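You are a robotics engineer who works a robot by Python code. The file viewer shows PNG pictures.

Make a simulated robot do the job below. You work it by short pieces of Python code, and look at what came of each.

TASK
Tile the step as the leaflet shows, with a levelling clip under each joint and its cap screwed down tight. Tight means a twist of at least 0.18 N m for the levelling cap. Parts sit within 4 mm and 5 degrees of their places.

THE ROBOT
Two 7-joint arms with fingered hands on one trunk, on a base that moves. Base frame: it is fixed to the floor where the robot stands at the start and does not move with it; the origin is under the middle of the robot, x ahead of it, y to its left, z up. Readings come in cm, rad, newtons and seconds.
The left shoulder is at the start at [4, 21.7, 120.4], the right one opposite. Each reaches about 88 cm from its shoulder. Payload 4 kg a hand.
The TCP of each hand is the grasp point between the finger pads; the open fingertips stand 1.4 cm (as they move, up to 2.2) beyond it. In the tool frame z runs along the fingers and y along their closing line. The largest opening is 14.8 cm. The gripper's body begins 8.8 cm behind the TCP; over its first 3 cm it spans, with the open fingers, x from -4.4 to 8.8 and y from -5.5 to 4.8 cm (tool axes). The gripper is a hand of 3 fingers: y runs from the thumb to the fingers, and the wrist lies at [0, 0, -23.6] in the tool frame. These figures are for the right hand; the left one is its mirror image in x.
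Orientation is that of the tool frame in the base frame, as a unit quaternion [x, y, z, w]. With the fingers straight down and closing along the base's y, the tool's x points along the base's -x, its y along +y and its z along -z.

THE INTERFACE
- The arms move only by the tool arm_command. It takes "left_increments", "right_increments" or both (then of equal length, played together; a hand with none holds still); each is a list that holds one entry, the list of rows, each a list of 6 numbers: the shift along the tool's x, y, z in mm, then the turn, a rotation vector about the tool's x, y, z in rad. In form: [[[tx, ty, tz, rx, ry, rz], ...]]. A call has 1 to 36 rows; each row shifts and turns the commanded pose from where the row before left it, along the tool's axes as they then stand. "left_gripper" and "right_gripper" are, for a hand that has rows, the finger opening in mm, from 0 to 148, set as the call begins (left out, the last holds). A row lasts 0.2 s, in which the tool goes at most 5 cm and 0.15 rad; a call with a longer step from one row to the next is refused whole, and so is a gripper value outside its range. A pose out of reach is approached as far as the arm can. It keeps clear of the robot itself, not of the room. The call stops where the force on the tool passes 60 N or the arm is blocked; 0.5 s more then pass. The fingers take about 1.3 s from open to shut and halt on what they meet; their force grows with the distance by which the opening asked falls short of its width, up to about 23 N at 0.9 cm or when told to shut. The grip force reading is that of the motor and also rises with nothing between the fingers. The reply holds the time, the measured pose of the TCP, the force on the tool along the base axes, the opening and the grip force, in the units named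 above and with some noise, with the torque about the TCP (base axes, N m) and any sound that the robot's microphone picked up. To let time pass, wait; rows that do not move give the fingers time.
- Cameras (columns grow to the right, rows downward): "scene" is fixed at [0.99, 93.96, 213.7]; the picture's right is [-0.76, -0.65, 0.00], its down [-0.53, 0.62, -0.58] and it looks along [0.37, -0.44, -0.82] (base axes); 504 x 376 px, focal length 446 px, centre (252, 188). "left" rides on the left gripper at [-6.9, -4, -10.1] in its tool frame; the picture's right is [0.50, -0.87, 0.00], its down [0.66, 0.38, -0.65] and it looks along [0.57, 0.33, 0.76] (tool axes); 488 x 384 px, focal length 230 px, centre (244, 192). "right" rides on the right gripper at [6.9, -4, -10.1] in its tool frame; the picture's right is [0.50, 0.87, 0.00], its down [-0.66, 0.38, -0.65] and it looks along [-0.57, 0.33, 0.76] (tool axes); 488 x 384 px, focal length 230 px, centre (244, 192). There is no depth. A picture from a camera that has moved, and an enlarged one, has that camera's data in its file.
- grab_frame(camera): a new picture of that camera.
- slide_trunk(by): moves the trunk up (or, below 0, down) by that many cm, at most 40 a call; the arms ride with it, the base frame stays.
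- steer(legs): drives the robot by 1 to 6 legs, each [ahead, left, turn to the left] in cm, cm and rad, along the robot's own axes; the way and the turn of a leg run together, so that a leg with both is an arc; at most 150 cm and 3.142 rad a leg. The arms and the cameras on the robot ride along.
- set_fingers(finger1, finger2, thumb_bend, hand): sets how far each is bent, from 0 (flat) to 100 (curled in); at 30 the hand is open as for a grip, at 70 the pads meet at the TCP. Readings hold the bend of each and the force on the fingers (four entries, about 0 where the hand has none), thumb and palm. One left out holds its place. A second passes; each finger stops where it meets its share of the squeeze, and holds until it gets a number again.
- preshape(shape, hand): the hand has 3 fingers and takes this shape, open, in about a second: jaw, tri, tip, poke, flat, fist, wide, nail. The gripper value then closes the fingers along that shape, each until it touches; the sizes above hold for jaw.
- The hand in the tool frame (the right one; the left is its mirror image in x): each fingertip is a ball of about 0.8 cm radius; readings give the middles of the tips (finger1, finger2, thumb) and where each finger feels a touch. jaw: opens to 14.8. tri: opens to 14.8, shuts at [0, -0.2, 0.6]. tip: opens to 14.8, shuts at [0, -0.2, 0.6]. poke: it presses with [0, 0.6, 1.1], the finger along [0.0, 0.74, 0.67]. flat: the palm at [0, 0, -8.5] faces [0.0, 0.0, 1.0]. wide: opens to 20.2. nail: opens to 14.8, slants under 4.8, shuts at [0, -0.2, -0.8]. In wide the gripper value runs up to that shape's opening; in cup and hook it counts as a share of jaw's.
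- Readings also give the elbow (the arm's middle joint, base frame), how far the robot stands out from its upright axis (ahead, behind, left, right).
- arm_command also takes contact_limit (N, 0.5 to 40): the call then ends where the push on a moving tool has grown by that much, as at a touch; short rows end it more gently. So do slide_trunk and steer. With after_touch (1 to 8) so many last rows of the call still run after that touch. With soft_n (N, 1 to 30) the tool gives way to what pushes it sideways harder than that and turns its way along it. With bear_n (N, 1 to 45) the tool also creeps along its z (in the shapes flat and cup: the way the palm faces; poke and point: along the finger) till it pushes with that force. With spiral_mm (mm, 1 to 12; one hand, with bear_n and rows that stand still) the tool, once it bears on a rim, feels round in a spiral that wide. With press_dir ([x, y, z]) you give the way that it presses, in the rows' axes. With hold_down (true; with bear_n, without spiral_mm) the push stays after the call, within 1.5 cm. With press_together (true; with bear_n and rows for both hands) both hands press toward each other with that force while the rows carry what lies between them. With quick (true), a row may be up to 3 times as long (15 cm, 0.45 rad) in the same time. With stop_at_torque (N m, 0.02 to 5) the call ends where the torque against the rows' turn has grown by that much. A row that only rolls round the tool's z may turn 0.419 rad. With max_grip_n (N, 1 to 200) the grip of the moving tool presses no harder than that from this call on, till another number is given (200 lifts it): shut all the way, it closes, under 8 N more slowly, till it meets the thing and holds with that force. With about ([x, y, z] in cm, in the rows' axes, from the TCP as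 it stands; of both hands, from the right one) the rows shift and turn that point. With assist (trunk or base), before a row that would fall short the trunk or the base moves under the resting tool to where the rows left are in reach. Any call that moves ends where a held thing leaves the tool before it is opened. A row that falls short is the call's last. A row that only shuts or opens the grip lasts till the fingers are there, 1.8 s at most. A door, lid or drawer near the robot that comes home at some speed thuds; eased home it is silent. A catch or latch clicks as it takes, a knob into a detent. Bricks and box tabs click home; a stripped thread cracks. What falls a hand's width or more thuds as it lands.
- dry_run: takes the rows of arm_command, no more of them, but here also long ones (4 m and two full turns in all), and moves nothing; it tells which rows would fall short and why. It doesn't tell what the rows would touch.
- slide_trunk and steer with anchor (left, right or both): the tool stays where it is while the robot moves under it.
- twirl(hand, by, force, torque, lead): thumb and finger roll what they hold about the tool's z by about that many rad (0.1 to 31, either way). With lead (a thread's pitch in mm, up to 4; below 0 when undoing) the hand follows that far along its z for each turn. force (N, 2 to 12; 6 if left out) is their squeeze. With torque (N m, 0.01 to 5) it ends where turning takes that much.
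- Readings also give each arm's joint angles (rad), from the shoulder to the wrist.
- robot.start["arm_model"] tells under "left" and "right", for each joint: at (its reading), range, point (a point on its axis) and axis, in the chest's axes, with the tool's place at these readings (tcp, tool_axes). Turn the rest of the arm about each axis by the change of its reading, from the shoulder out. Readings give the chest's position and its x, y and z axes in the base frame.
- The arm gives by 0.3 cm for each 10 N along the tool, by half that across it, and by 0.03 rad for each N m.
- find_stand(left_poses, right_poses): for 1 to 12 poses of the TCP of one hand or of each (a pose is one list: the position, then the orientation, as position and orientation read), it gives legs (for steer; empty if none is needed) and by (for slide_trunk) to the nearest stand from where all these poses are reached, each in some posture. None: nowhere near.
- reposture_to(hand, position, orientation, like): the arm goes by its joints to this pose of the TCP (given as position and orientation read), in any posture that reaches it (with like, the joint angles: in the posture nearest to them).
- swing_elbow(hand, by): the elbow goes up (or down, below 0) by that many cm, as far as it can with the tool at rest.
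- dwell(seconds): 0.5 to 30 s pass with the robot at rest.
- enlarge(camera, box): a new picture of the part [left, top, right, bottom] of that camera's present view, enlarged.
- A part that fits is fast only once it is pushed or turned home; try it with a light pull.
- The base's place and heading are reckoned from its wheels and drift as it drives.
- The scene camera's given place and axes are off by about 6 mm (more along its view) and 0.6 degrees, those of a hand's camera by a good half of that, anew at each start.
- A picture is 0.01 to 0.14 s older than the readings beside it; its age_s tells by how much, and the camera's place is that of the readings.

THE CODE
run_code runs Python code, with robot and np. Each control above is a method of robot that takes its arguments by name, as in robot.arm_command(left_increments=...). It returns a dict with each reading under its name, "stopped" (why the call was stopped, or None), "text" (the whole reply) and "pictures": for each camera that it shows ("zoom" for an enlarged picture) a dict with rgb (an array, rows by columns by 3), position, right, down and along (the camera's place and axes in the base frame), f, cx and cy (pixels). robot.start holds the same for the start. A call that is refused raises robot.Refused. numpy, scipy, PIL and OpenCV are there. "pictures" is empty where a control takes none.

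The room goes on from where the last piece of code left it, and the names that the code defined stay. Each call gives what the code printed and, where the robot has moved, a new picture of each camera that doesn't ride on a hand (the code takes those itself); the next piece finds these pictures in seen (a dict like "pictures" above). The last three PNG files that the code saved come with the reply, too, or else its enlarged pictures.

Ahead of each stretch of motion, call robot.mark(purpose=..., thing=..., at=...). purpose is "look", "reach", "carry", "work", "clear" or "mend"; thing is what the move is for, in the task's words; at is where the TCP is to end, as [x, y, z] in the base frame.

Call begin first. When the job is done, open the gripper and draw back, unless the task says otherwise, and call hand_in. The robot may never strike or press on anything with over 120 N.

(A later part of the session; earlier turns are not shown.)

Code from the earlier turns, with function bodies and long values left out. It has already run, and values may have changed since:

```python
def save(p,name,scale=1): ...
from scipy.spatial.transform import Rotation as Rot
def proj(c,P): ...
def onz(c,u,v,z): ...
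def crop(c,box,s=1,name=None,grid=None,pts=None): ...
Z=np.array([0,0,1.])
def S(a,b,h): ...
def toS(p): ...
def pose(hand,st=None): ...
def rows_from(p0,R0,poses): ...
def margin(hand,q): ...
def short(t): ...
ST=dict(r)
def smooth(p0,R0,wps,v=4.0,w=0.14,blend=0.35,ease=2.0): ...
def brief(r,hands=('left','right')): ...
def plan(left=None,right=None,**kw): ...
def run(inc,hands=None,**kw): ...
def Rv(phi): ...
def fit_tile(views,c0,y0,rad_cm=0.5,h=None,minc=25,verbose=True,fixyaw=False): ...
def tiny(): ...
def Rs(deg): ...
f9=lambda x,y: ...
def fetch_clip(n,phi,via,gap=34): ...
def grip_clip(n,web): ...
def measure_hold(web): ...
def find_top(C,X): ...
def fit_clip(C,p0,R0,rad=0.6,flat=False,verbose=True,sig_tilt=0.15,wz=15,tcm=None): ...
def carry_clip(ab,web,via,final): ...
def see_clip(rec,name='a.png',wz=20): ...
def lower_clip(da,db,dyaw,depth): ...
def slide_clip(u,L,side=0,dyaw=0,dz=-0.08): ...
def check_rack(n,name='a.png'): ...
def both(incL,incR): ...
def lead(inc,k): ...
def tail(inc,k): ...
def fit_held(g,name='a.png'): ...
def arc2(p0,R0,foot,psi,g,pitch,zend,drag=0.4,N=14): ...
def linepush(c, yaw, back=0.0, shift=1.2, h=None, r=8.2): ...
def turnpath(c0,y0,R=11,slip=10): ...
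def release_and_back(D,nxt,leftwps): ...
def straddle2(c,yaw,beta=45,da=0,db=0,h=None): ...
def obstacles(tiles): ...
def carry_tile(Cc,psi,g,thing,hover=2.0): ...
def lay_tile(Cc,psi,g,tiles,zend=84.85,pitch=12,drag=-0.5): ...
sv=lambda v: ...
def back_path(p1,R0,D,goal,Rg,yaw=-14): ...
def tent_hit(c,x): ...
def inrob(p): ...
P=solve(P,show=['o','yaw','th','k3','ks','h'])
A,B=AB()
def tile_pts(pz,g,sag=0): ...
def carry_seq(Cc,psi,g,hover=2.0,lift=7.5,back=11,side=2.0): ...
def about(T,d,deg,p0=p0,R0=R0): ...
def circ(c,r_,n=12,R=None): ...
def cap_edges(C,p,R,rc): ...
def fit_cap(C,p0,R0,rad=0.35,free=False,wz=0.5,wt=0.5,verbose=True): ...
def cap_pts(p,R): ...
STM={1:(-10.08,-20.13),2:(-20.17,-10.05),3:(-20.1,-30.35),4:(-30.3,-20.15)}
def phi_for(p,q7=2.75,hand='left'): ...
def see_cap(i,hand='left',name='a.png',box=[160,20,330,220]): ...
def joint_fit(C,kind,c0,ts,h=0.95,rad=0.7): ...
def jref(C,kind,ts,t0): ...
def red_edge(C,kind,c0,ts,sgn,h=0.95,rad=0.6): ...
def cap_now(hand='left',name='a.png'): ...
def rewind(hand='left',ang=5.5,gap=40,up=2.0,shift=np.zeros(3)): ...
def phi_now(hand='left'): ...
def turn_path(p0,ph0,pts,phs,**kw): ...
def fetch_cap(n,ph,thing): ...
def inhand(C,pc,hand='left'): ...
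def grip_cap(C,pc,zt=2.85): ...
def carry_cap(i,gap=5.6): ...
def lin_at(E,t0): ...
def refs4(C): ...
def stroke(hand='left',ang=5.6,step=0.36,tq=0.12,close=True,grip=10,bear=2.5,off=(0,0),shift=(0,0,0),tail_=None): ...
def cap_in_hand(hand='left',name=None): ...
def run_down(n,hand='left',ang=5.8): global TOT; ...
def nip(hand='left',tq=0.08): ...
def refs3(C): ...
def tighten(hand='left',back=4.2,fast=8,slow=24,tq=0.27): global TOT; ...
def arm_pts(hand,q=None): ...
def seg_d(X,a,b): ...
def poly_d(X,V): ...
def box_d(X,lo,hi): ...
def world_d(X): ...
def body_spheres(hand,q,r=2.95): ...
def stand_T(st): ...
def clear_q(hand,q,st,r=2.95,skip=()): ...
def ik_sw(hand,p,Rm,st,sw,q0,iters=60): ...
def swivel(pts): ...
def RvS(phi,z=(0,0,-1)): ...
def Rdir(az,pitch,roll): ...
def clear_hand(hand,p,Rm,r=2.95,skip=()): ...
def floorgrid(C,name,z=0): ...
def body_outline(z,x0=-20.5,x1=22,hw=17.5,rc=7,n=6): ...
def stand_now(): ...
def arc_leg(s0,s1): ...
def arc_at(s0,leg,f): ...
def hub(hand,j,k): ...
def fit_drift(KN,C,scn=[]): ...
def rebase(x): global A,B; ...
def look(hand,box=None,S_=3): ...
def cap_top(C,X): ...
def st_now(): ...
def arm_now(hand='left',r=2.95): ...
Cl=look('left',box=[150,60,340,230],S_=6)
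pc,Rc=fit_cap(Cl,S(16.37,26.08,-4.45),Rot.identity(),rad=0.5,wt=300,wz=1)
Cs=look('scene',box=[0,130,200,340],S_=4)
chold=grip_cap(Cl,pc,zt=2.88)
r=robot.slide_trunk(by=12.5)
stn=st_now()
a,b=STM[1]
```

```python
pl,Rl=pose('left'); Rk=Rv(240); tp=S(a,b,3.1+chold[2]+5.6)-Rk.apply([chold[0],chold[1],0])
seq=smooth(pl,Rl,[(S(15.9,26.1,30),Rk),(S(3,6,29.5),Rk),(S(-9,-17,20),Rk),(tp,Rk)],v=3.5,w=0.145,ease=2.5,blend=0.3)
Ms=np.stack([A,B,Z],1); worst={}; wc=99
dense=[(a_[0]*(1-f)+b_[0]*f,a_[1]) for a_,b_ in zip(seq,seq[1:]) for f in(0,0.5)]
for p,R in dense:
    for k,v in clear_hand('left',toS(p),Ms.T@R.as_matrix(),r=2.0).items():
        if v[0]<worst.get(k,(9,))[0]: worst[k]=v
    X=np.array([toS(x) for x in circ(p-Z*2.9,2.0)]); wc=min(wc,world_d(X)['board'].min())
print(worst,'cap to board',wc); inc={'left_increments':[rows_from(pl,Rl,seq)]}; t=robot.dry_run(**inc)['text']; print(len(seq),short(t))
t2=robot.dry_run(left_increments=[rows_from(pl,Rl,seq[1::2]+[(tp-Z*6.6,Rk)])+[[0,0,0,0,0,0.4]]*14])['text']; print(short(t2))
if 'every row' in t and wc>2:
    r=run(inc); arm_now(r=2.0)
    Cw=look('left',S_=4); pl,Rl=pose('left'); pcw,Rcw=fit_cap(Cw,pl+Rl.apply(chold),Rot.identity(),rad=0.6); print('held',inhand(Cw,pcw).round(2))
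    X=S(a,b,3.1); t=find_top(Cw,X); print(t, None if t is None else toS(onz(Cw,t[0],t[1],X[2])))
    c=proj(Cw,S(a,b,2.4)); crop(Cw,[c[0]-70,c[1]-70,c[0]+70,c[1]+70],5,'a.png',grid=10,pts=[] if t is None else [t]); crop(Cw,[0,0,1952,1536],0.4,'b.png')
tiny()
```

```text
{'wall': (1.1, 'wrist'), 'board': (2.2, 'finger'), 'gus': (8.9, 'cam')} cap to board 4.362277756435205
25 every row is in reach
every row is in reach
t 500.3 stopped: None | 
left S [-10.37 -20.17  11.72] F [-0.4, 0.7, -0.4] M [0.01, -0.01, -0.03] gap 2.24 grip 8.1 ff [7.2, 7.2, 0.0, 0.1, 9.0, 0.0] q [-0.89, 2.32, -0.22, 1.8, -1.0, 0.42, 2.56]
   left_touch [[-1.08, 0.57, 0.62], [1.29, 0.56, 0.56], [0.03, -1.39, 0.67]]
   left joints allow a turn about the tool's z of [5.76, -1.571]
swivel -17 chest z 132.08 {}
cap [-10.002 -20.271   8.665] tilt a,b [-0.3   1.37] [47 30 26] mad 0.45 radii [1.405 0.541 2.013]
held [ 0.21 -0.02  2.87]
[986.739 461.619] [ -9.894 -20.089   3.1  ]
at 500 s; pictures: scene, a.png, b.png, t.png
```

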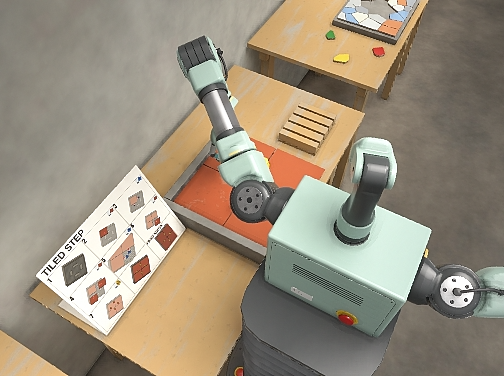

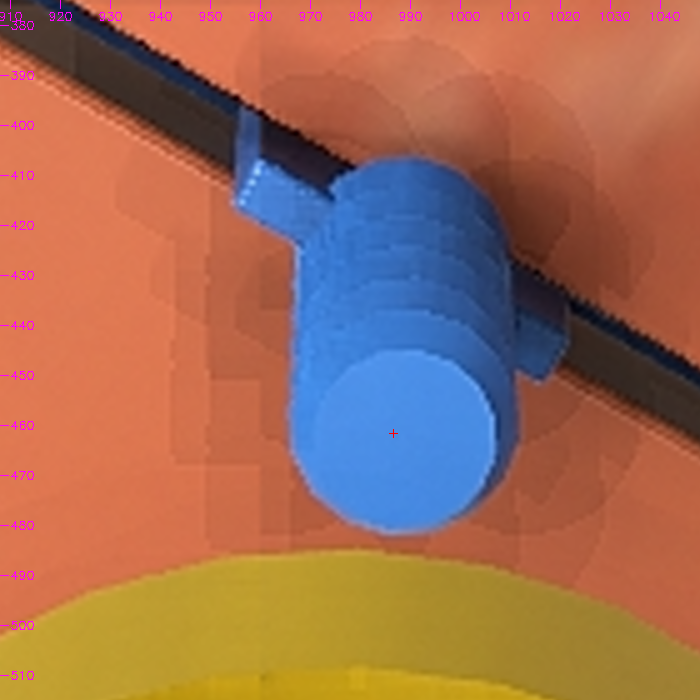

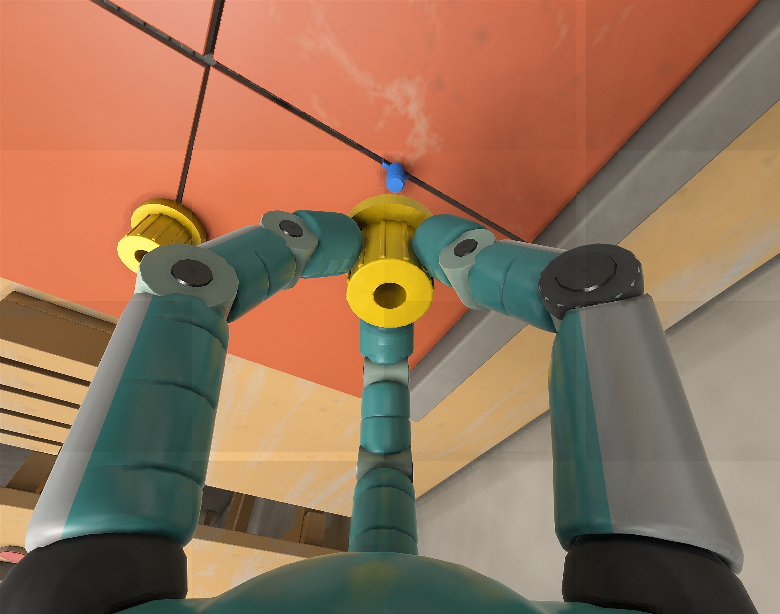

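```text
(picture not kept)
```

```python
stn=st_now(); q0=np.array(ST['left_joint angles'])
for dz in(0,-6,-12):
    q=q0.copy()
    for sw in(-17,-30,-45,-60,-75):
        q,e=ik_sw('left',np.array([a,b,4.0]),RvS(240),(stn[0],stn[1],stn[2],stn[3]+dz),np.radians(sw),q); print(dz,sw,'%.3f'%e,q.round(2),'margin %.2f j%d'%margin('left',q))
pl,Rl=pose('left')
print(short(robot.dry_run(left_increments=[[[0,0,20,0,0,0]]*4+[[0,0,0,0,0,0.4]]*14+[[0,0,0,0,0,-0.4]]*14])['text']))
```

```text
0 -17 0.059 [-1.15  2.22 -0.05  1.7  -1.26  0.32  2.81] margin 0.00 j1
0 -30 0.067 [-1.15  2.11  0.08  1.7  -1.51  0.47  2.89] margin 0.00 j1
0 -45 0.127 [-1.15  2.    0.19  1.73 -1.69  0.59  2.92] margin 0.00 j1
0 -60 0.213 [-1.15  1.92  0.27  1.75 -1.8   0.66  2.92] margin 0.00 j1
0 -75 0.313 [-1.15  1.85  0.32  1.77 -1.87  0.71  2.91] margin 0.00 j1
-6 -17 0.000 [-0.96  2.29 -0.18  1.76 -1.03  0.41  2.58] margin 0.19 j1
-6 -30 0.000 [-0.93  2.14 -0.03  1.76 -1.4   0.61  2.74] margin 0.22 j1
-6 -45 0.000 [-0.96  1.97  0.19  1.76 -1.67  0.87  2.76] margin 0.19 j1
-6 -60 0.006 [-1.15  1.81  0.56  1.76 -1.89  1.12  2.7 ] margin 0.00 j1
-6 -75 0.123 [-1.15  1.76  0.59  1.8  -1.94  1.13  2.7 ] margin 0.00 j1
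-12 -17 0.000 [-0.76  2.35 -0.3   1.83 -0.9   0.49  2.43] margin 0.21 j2
-12 -30 0.000 [-0.7   2.2  -0.18  1.83 -1.28  0.68  2.63] margin 0.36 j2
-12 -45 0.000 [-0.67  2.02 -0.02  1.83 -1.57  0.93  2.68] margin 0.32 j7
-12 -60 0.000 [-0.72  1.85  0.22  1.83 -1.81  1.2   2.64] margin 0.36 j7
-12 -75 0.007 [-1.15  1.69  0.83  1.83 -2.03  1.47  2.56] margin 0.00 j1
left hand would fall short: row 4, 5, 6, 7, 8, 9, 10, 11, 12, 13, 14, 15, 16, 17, 18, 19, 20, 21, 22, 23, 24, 25, 26, 27, 28, 29, 30, 31, 32 (row 4: joint 1 at its end (1 is at the shoulder); short by 0.7 cm and 0.0 rad; another posture of the arm reaches the last pose; with assist the robot looks for a place from which the rows are in reach)
at 500 s; pictures: scene
```

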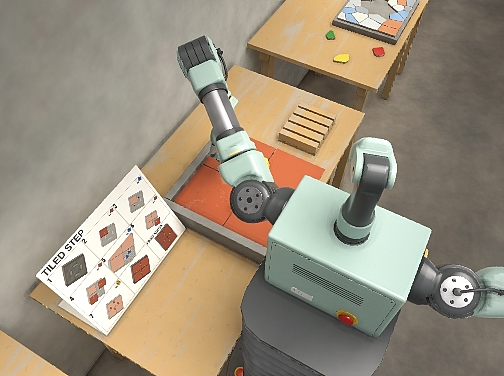

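```python
r=robot.slide_trunk(by=-13,anchor='left'); ST.update(r); brief(r,['left']); arm_now(r=2.0)
print(short(robot.dry_run(left_increments=[[[0,0,20,0,0,0]]*4+[[0,0,0,0,0,0.4]]*14+[[0,0,0,0,0,-0.4]]*14])['text']))
Cw=look('left',S_=4); pl,Rl=pose('left'); pcw,Rcw=fit_cap(Cw,pl+Rl.apply(chold),Rot.identity(),rad=0.6); print('held',inhand(Cw,pcw).round(2),'hand tilt',np.degrees([-Rl.apply(Z)@A,-Rl.apply(Z)@B]).round(2))
X=S(a,b,3.1); t=find_top(Cw,X); print(t, None if t is None else toS(onz(Cw,t[0],t[1],X[2])))
c=proj(Cw,S(a,b,2.4)); crop(Cw,[c[0]-70,c[1]-70,c[0]+70,c[1]+70],5,'a.png',grid=10,pts=[] if t is None else [t]); print(c); tiny()
```

```text
t 503.1 stopped: None | 
left S [-10.47 -19.99  11.69] F [-0.1, -0.5, 0.4] M [-0.01, -0.01, -0.02] gap 2.27 grip 8.8 ff [6.1, 7.3, 0.0, 0.0, 8.9, 0.0] q [-0.46, 2.37, -0.34, 1.87, -0.99, 0.76, 2.38]
   left_touch [[-1.11, 0.6, 0.54], [1.34, 0.61, 0.53], [0.02, -1.28, 0.6]]
swivel -26 chest z 118.98 {}
every row is in reach
cap [ -9.962 -20.367   8.841] tilt a,b [-0.55  1.25] [47 30 28] mad 0.62 radii [1.405 0.541 2.013]
held [ 0.24 -0.06  2.87] hand tilt [0.04 0.11]
[985.984 460.925] [ -9.86  -20.225   3.1  ]
[979.214 438.761]
at 503 s; pictures: scene, a.png, t.png
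```

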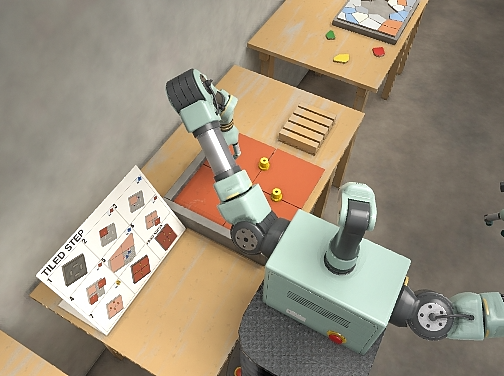

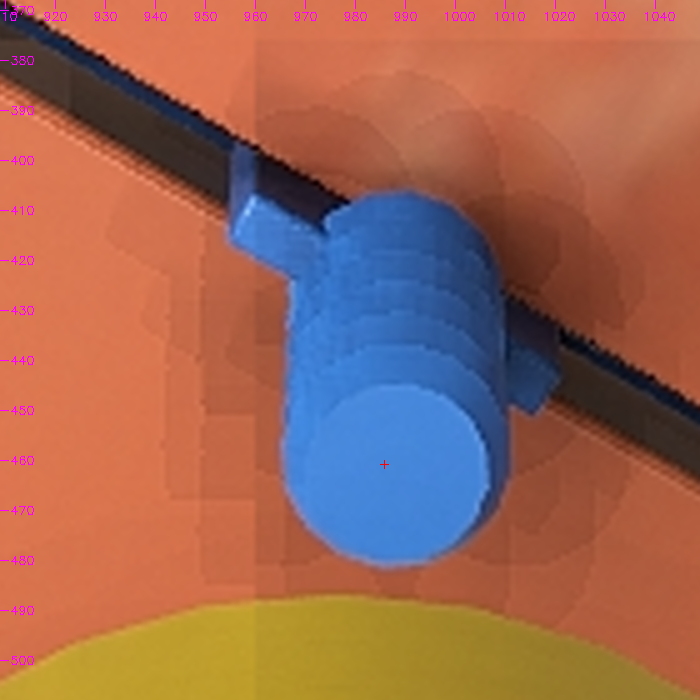

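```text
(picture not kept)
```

```python
st=onz(Cw,988.2,463,P['oz']+3.1); print(toS(st),toS(st)-toS(pcw))
def refs1(C):
    e=red_edge(C,'a',0,np.arange(-19,-1,0.5),1); ra=joint_fit(C,'a',-20.1,np.arange(-28,-13,0.4)); ra=np.c_[ra[:,0],ra[:,1:].mean(1)] if len(ra) else ra
    return lin_at(e,-16), lin_at(ra[ra[:,0]<-21],-23) if len(ra) else None, jref(C,'b',np.arange(-19,-1,0.4),-10)
ref1=refs1(Cw); print(ref1); s1=toS(st)
d=st-pcw; d[2]+=0.65; pl,Rl=pose('left'); Rn=Rot.from_rotvec(A*np.radians(0.9)+B*np.radians(0.3))*Rl; q=pl+d+Rl.apply(chold)-Rn.apply(chold)
r=run(plan(left=[(q-Z*d[2]*0.6,Rn),(q,Rn)],v=1.1,ease=2))
Cw=look('left',S_=4); pl,Rl=pose('left'); pcw,Rcw=fit_cap(Cw,pl+Rl.apply(chold),Rot.identity(),rad=0.6)
ref2=refs1(Cw); print(ref2); dd=[None if (u is None or v is None) else round(s1[k]+v-u-toS(pcw)[k],3) for u,v,k in zip(ref1,ref2,(0,0,1))]; print(dd)
crop(Cw,[0,0,1952,1536],0.4,'b.png'); tiny()
```

```text
[ -9.799 -20.24    3.1  ] [ 0.163  0.128 -5.741]
(0.015230769230769256, -19.956289989680084, -20.188850971922257)
t 504.9 stopped: None | 
left S [-10.23 -20.02   6.61] F [0.1, 0.0, 0.2] M [0.03, 0.02, 0.0] gap 2.27 grip 8.3 ff [7.0, 6.6, 0.0, 0.1, 8.8, 0.0] q [-0.62, 2.34, -0.3, 1.85, -1.0, 0.64, 2.44]
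   left_touch [[-1.09, 0.51, 0.65], [1.34, 0.57, 0.52], [-0.01, -1.23, 0.54]]
   left joints allow a turn about the tool's z of [5.585, -1.047]
cap [ -9.725 -20.193   3.684] tilt a,b [-0.27  0.37] [46 30 27] mad 0.51 radii [1.405 0.541 2.013]
(-0.023190476190476178, -19.84486498108015, -20.051817669172923)
[np.float64(-0.112), np.float64(0.038), np.float64(0.09)]
at 505 s; pictures: scene, b.png, t.png
```

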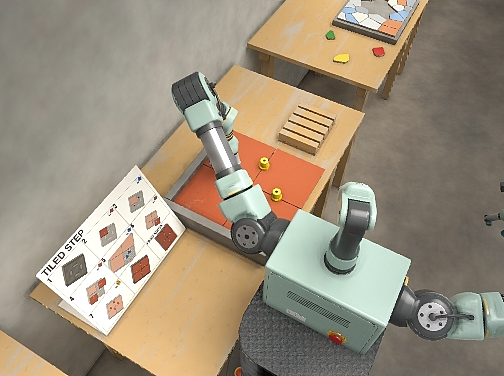

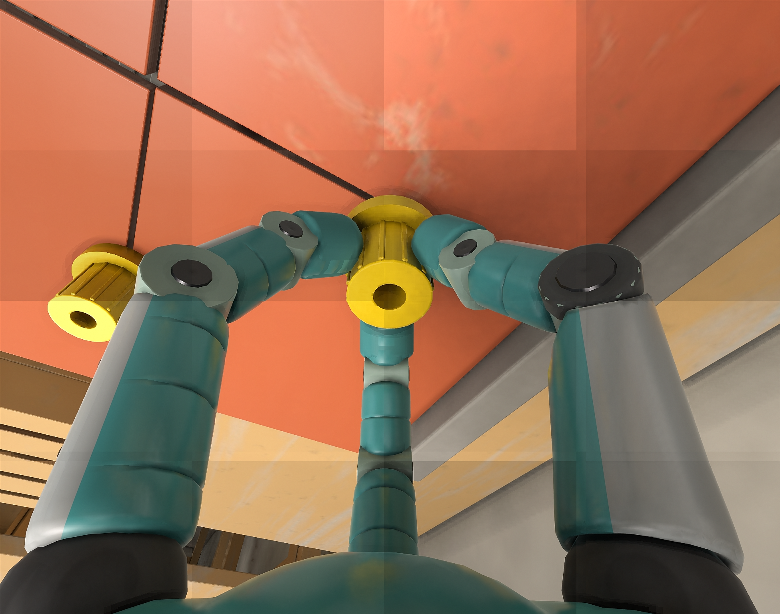

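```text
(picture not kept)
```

```python
pl,Rl=pose('left'); q=pl-A*0.04+B*0.06
r=run(plan(left=[(q-Z*0.2,Rl),(q-Z*2.6,Rl)],v=0.25,ease=0),contact_limit=3)
h=cap_in_hand(); hb=toS(pose('left')[0])[2]-h[2]; print('cap bottom',hb); TOT=0
if r['stopped'] and hb<2.55:
    robot.mark(purpose='work',thing='screw the levelling cap down',at=S(*STM[1],3.5).round(1).tolist())
    r,tn=stroke(ang=5.3,close=False,off=h[:2]*0.9); TOT+=tn; h=cap_in_hand(name='b.png'); arm_now(r=2)
tiny()
```

```text
t 507.2 stopped: stopped in row 9 (left hand): the force on the tool changed by as much as was asked; the commanded pose now lies on the row's line, as far along as the tool got | 
left S [-10.24 -19.99   5.04] F [1.3, -1.0, 1.1] M [-0.06, 0.01, -0.01] gap 2.28 grip 10.5 ff [8.2, 9.2, 0.0, 0.1, 10.4, 0.0] q [-0.67, 2.33, -0.29, 1.85, -1.0, 0.59, 2.46]
   left_touch [[-1.14, 0.6, 0.6], [1.2, 0.54, 0.68], [0.01, -1.35, 0.54]]
   left joints allow a turn about the tool's z of [5.585, -1.222]
   stopped in row 9 (left hand) the force on the tool changed by as much as was asked; the commanded pose now lies on the row's line, as far along as the tool got
cap [ -9.88  -20.192   2.028] tilt a,b [-0.48  0.4 ] [47 30 26] mad 0.42 radii [1.405 0.541 2.013]
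cap in hand [ 0.24 -0.03  2.81]
cap bottom 2.2314030548394204
t 511.4 stopped: None | 
left S [-10.27 -20.1    4.62] F [0.2, -1.2, 2.0] M [-0.03, -0.04, 0.03] gap 2.3 grip 10.7 ff [7.6, 8.9, 0.0, 0.1, 9.0, 0.0] q [-0.6, 2.05, -0.05, 1.84, -1.54, 0.97, -2.66]
   left_touch [[-0.95, 0.73, 0.65], [1.38, 0.69, 0.45], [0.08, -1.28, 0.47]]
   left joints allow a turn about the tool's z of [0.349, -6.283]
dz -0.42 turned 5.30
cap [ -9.83  -19.956   1.801] tilt a,b [-0.22 -0.03] [42 30 25] mad 0.31 radii [1.405 0.541 2.013]
cap in hand [0.22 0.01 2.8 ]
swivel -45 chest z 118.98 {'step': (2.4, 'finger')}
at 511 s; pictures: scene, b.png, t.png
```

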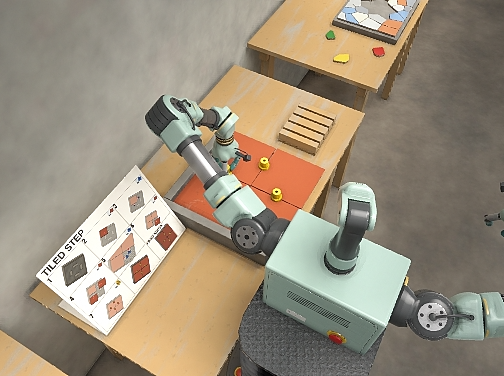

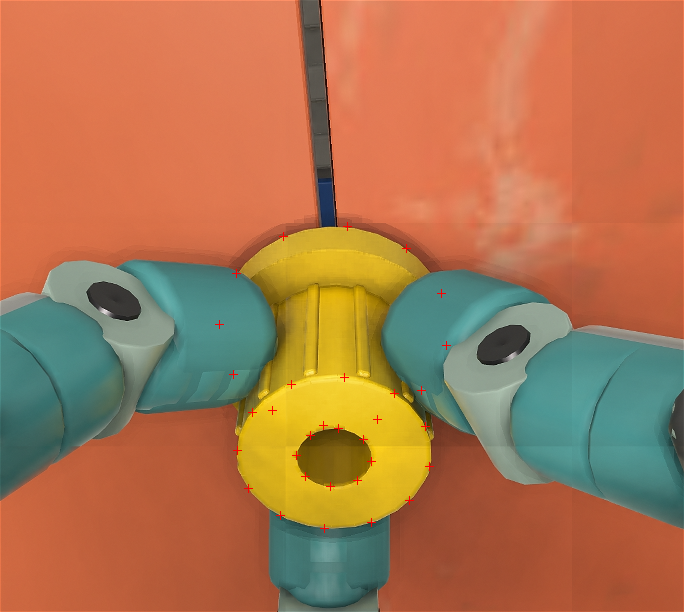

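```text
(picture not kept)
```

```python
for i in range(3):
    t=robot.dry_run(left_increments=[[[0,0,0,0,0,-0.38]]*15+[[0,0,0.3,0,0,0.38]]*15])['text']
    if 'every row' not in t: print(short(t)); break
    r=run_down(1,ang=5.7)
    if r['stopped'] or np.hypot(*r['left_wrist_force'][:2])>5: break
h=cap_in_hand(name='a.png'); arm_now(r=2); tiny()
```

```text
t 516.0 stopped: None | 
left S [-10.33 -20.03   4.7 ] F [-1.0, -0.1, -0.6] M [0.01, 0.0, 0.02] gap 4.02 grip 0.0 ff [0.0, 0.1, 0.0, 0.0, 0.0, 0.1] q [-0.69, 2.35, -0.3, 1.83, -0.95, 0.58, 2.83]
   left joints allow a turn about the tool's z of [5.934, -0.698]
cap [ -9.841 -20.079   1.804] tilt a,b [-0.45  0.26] [46 30 30] mad 0.47 radii [1.405 0.541 2.013]
cap in hand [ 0.16 -0.13  2.88]
t 520.8 stopped: None | 
left S [-10.16 -20.14   4.2 ] F [-0.9, -0.7, 1.0] M [-0.03, 0.01, 0.03] gap 2.4 grip 10.3 ff [8.4, 7.3, 0.0, 0.0, 10.5, 0.1] q [-0.62, 2.04, -0.04, 1.83, -1.53, 0.96, -2.66]
   left_touch [[-1.24, 0.56, 0.48], [1.11, 0.52, 0.54], [0.0, -1.45, 0.54]]
   left joints allow a turn about the tool's z of [0.349, -6.283]
dz -0.50 turned 5.69
TOTAL 10.995833355027376
t 525.4 stopped: None | 
left S [-10.07 -20.03   4.24] F [-0.2, 0.4, 0.8] M [0.01, 0.01, 0.02] gap 4.0 grip 0.1 ff [0.0, 0.1, 0.0, 0.0, 0.0, 0.0] q [-0.7, 2.35, -0.3, 1.83, -0.93, 0.56, 2.81]
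   left joints allow a turn about the tool's z of [5.934, -0.698]
cap [ -9.763 -20.214   1.643] tilt a,b [-0.42  0.4 ] [45 30 30] mad 0.49 radii [1.405 0.541 2.013]
cap in hand [0.08 0.01 2.7 ]
t 530.2 stopped: None | 
left S [-10.01 -20.16   3.9 ] F [-0.7, -1.2, 2.0] M [0.01, 0.02, 0.01] gap 2.31 grip 10.3 ff [7.5, 7.0, 0.0, 0.0, 10.0, 0.0] q [-0.63, 2.04, -0.04, 1.83, -1.53, 0.96, -2.66]
   left_touch [[-1.08, 0.69, 0.67], [1.33, 0.57, 0.54], [0.06, -1.33, 0.64]]
   left joints allow a turn about the tool's z of [0.349, -6.283]
dz -0.34 turned 5.70
TOTAL 16.694238843994313
t 534.8 stopped: None | 
left S [-10.11 -20.18   3.97] F [0.4, 0.1, 0.7] M [0.01, -0.02, -0.04] gap 3.86 grip 0.0 ff [0.0, 0.0, 0.1, 0.0, 0.0, 0.0] q [-0.72, 2.34, -0.29, 1.82, -0.94, 0.56, 2.83]
   left joints allow a turn about the tool's z of [5.934, -0.873]
cap [ -9.698 -19.93    1.267] tilt a,b [-0.49  0.39] [46 30 31] mad 0.53 radii [1.405 0.541 2.013]
cap in hand [ 0.07 -0.    2.7 ]
t 539.5 stopped: None | 
left S [-10.1  -20.04   3.65] F [-1.6, -1.0, 2.1] M [0.01, 0.04, 0.03] gap 2.15 grip 10.1 ff [10.2, 7.3, 0.0, 0.0, 10.9, 0.0] q [-0.64, 2.04, -0.04, 1.82, -1.53, 0.95, -2.66]
   left_touch [[-1.4, 0.55, 0.6], [1.23, 0.66, 0.6], [0.0, -1.28, 0.59]]
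   left joints allow a turn about the tool's z of [0.349, -6.283]
dz -0.32 turned 5.70
TOTAL 22.39320783258859
cap [ -9.726 -19.971   0.93 ] tilt a,b [-0.32  0.21] [43 30 27] mad 0.42 radii [1.405 0.541 2.013]
cap in hand [0.05 0.   2.72]
swivel -45 chest z 119.12 {'step': (1.5, 'finger')}
at 540 s; pictures: scene, a.png, t.png
```

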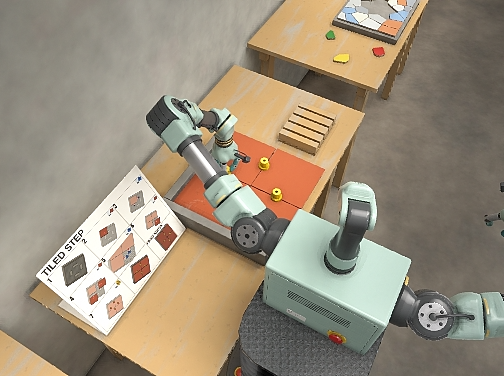

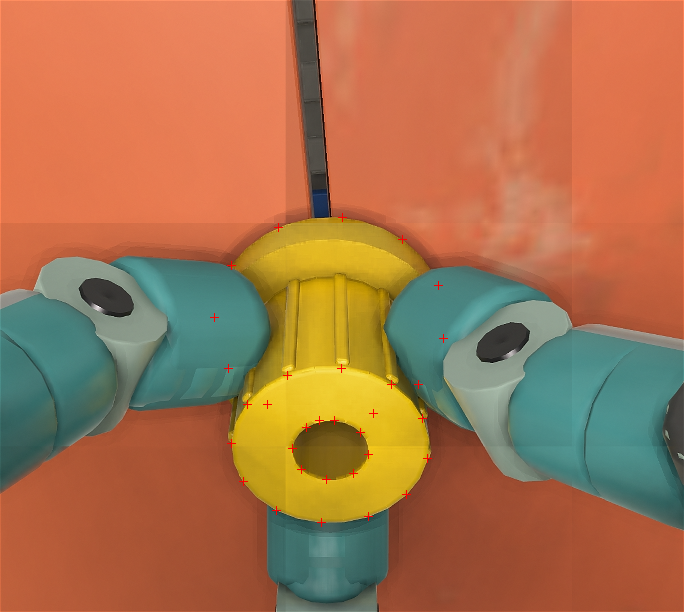

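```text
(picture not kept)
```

```python
r=tighten(back=4.4,fast=10,slow=23,tq=0.30); h=cap_in_hand(name='a.png'); tiny()
```

```text
t 543.6 stopped: None | 
left S [-10.08 -20.05   3.68] F [0.4, 0.6, 0.0] M [-0.02, 0.0, 0.01] gap 3.87 grip 0.0 ff [0.1, 0.0, 0.0, 0.0, 0.1, 0.1] q [-0.68, 2.21, -0.18, 1.82, -1.25, 0.71, 1.68]
   left joints allow a turn about the tool's z of [4.712, -2.094]
cap [ -9.832 -20.314   0.891] tilt a,b [-0.03  0.21] [47 30 31] mad 0.43 radii [1.405 0.541 2.013]
cap in hand [ 0.03 -0.03  2.74]
t 553.6 stopped: stopped in row 34 (left hand): the torque grew by the amount asked; the commanded pose is now the measured one | 
left S [-10.06 -19.93   3.41] F [-2.4, 1.3, 2.4] M [-0.06, -0.02, 0.31] gap 2.25 grip 17.9 ff [19.2, 16.8, 0.1, 0.0, 14.4, 0.1] q [-0.65, 2.05, -0.04, 1.82, -1.52, 0.93, -1.97]
   left_touch [[-1.24, 0.83, 0.39], [1.09, 0.65, 0.45], [-0.03, -1.24, 0.53]]
   left joints allow a turn about the tool's z of [0.873, -5.934]
   stopped in row 34 (left hand) the torque grew by the amount asked; the commanded pose is now the measured one
dz -0.27 turned 3.71
TOTAL 26.10678345617783
cap [ -9.811 -20.021   0.783] tilt a,b [-0.42 -0.48] [44 30 28] mad 0.36 radii [1.405 0.541 2.013]
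cap in hand [-0.1   0.15  2.59]
at 554 s; pictures: scene, a.png, t.png
```

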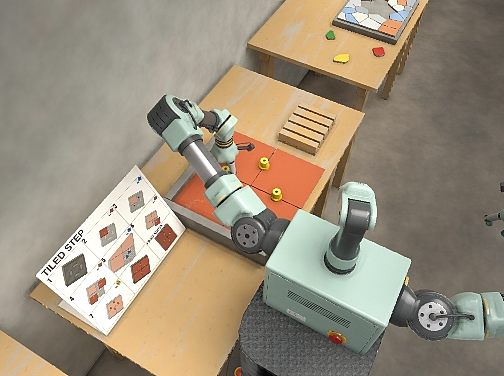

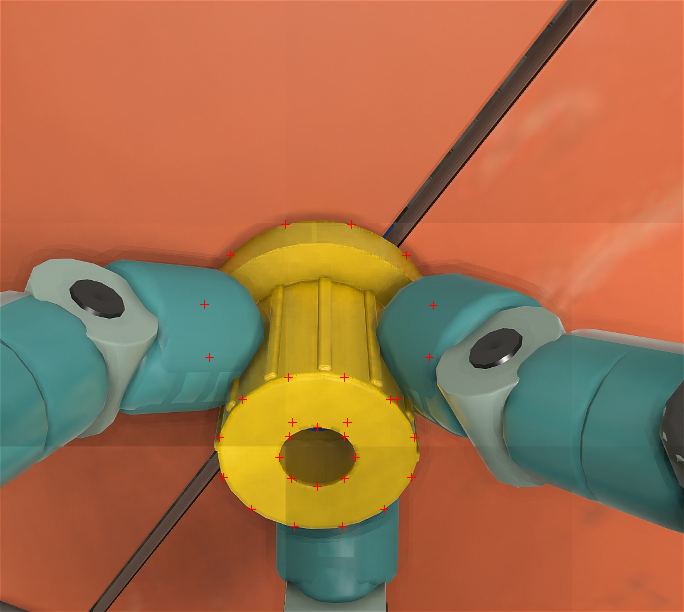

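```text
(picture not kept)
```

```python
pl,Rl=pose('left'); print(phi_now()); tp=S(-25,-38,23)
inc=lead(plan(left=[(pl+Z*11,Rl),(tp,Rv(phi_now()))],v=3.5,ease=2.5,blend=0.45),2)
t=robot.dry_run(**inc)['text']; print(short(t))
if 'every row' in t:
    robot.mark(purpose='clear',thing='fourth levelling cap',at=tp.round(1).tolist())
    r=run(inc,left_gripper=60); arm_now()
    Cl=look('left',S_=3); save(Cl,'a.png',0.8); Cs=look('scene',box=[170,110,340,260],S_=6); save(Cs,'b.png')
    for c_ in [(-10,-10),(-30.25,-10.03),(-10,-30.25),(-30.3,-30.3)]:
        try: fit_tile([Cs],c_,0,rad_cm=0.3)
        except Exception as e: print(e)
tiny()
```

```text
-24.467489626615983
every row is in reach
t 558.6 stopped: None | 
left S [-25.19 -37.86  22.86] F [-0.1, 0.1, 0.0] M [0.01, -0.03, -0.04] gap 6.12 grip 0.1 ff [0.0, 0.1, 0.1, 0.1, 0.0, 0.0] q [-0.83, 2.48, 0.58, 1.39, -1.34, 1.51, -2.11]
   left joints allow a turn about the tool's z of [0.873, -5.061]
swivel -50 chest z 119.17 {}
tile [-10.029 -10.   ] yaw 0.01 {3: (23, -0.001)} mad 0.001
numpy/_core/fromnumeric.py:3860: RuntimeWarning: Mean of empty slice.
  return _methods._mean(a, axis=axis, dtype=dtype,
numpy/_core/_methods.py:144: RuntimeWarning: invalid value encountered in scalar divide
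  ret = ret.dtype.type(ret / rcount)
tile [-30.25 -10.03] yaw 0.00 {} mad nan
tile [-10.027 -30.163] yaw 0.01 {2: (14, 0.001), 3: (19, -0.0)} mad 0.001
tile [-30.265 -30.212] yaw -0.93 {1: (24, 0.0), 2: (24, -0.0), 3: (1, 0.089)} mad 0.007
at 559 s; pictures: scene, a.png, b.png, t.png
```

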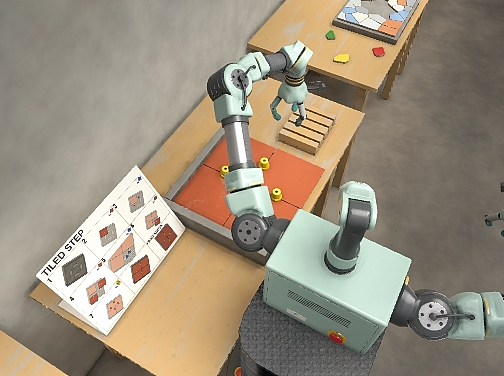

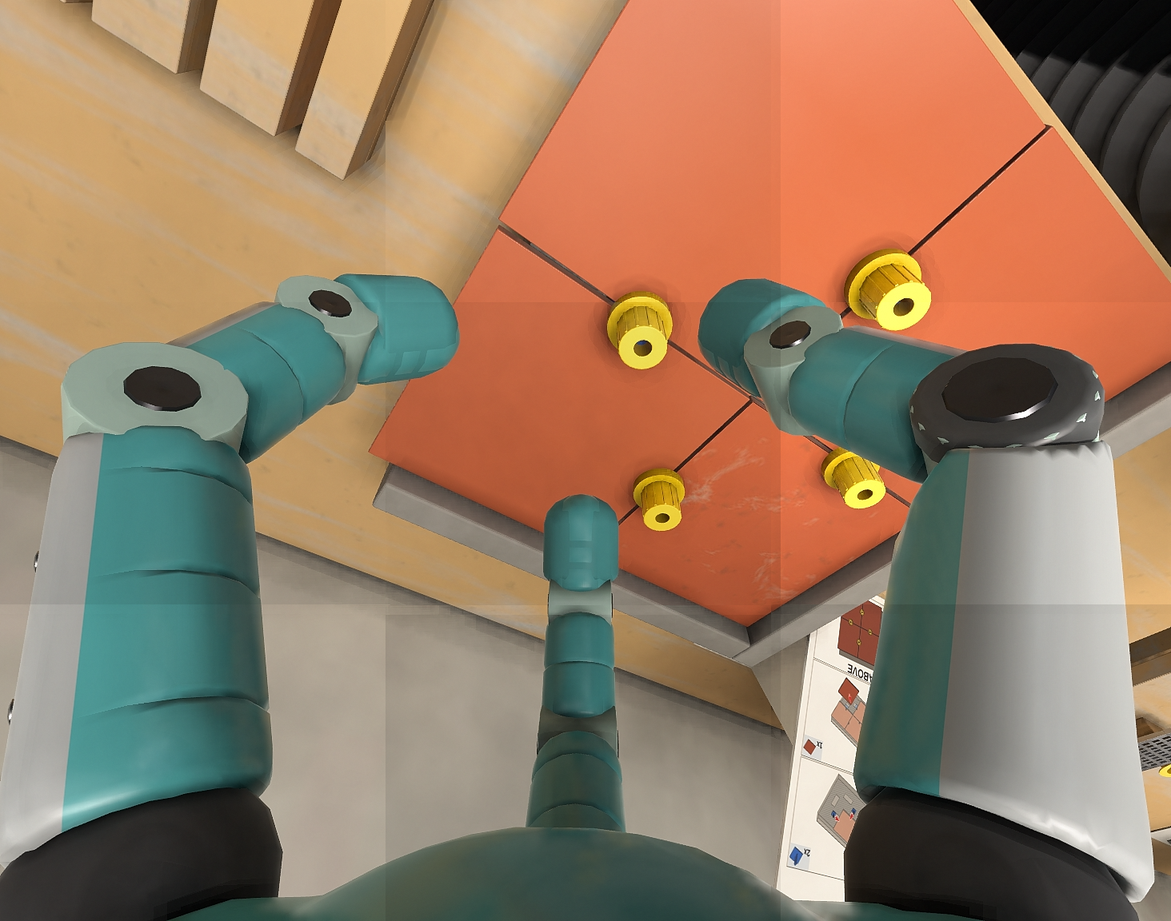

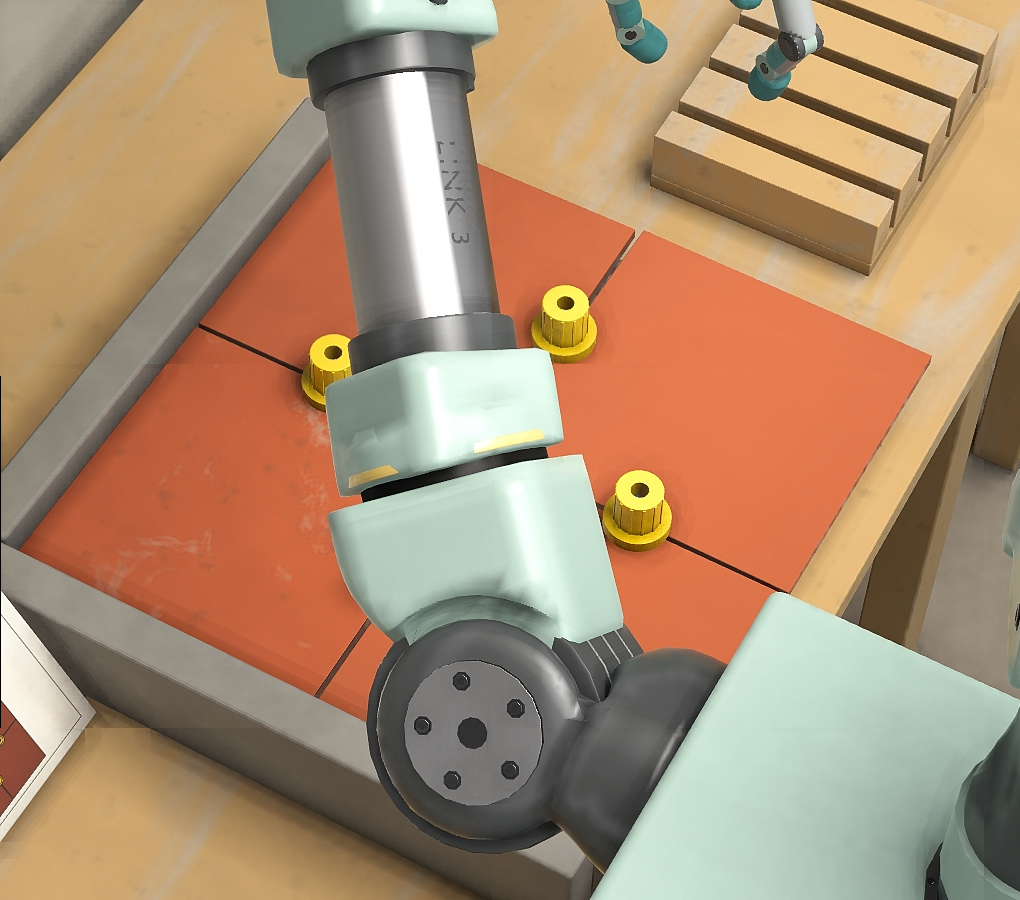

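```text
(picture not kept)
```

```python
for i in(1,2,3,4):
    try: pc,Rc=fit_cap(Cl,S(*STM[i],0.85),Rot.identity(),rad=0.6,wt=200,wz=3)
    except Exception as e: print(i,e)
for c_ in [(-10,-10),(-30.25,-10.03),(-10,-30.25),(-30.3,-30.3)]: fit_tile([Cl],c_,0,rad_cm=0.5)
Cs=look('scene',S_=3)
crop(Cs,[0,0,1512,1128],0.7,'a.png',pts=[proj(Cs,S(*x)) for x in [(7.1,3.6,21.8),(7.5,45.5,21.8),(-7.7,45.4,-4.4),(-7.9,3.8,-4.4)]]); tiny()
```

```text
cap [ -9.593 -19.518   0.539] tilt a,b [-0.87 -1.28] [42 30 31] mad 2.05 radii [1.405 0.541 2.013]
cap [-20.042  -9.199   0.613] tilt a,b [-0.6  -2.21] [38 30 16] mad 1.69 radii [1.405 0.541 2.013]
cap [-20.052 -29.931   0.67 ] tilt a,b [-0.6  -0.69] [41 30 31] mad 1.06 radii [1.405 0.541 2.013]
cap [-30.369 -19.738   0.646] tilt a,b [-0.42 -1.39] [38 30 31] mad 0.91 radii [1.405 0.541 2.013]
tile [-9.948 -9.62 ] yaw 0.20 {0: (22, 0.007), 1: (1, 0.132), 3: (20, 0.0)} mad 0.011
tile [-30.34   -9.804] yaw -0.08 {0: (4, -0.0), 1: (15, 0.006), 3: (1, 0.056)} mad 0.004
tile [ -9.968 -30.032] yaw 0.12 {1: (3, -0.147), 2: (15, -0.004), 3: (19, -0.001)} mad 0.006
tile [-30.283 -30.147] yaw -0.77 {1: (9, -0.001), 2: (13, -0.001), 3: (1, -0.225)} mad 0.002
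at 559 s; pictures: a.png, t.png
```

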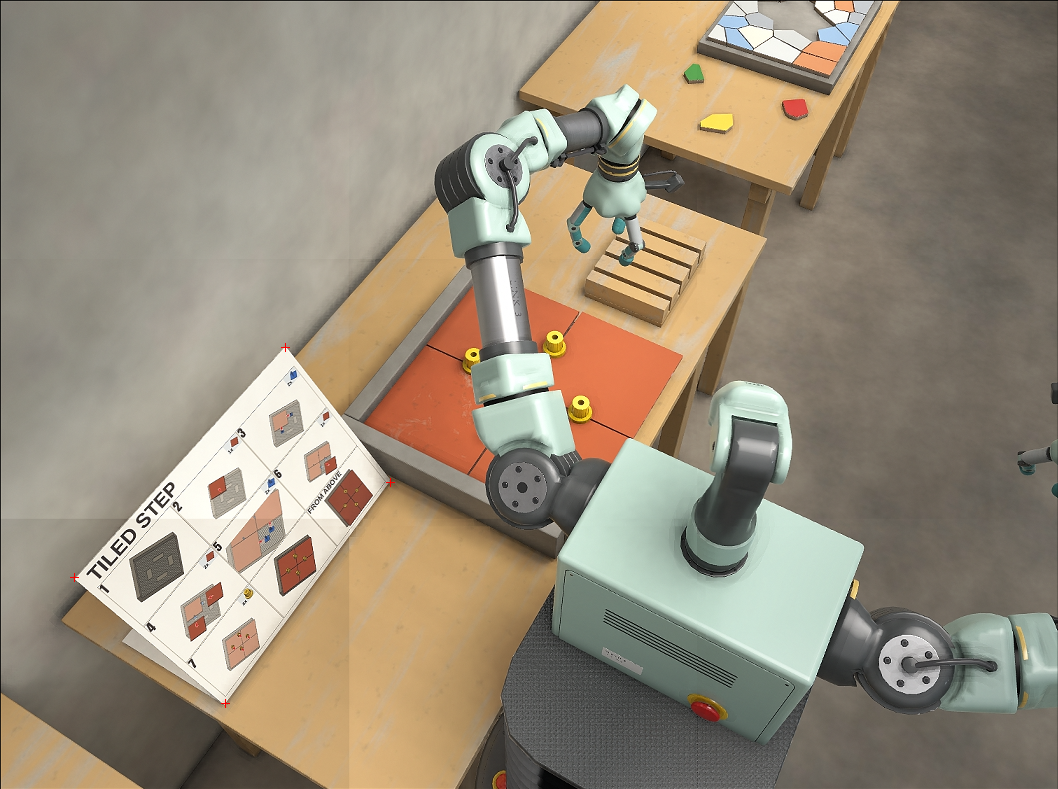

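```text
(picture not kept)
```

Request:
hand_in()

```text
Handed in.
```

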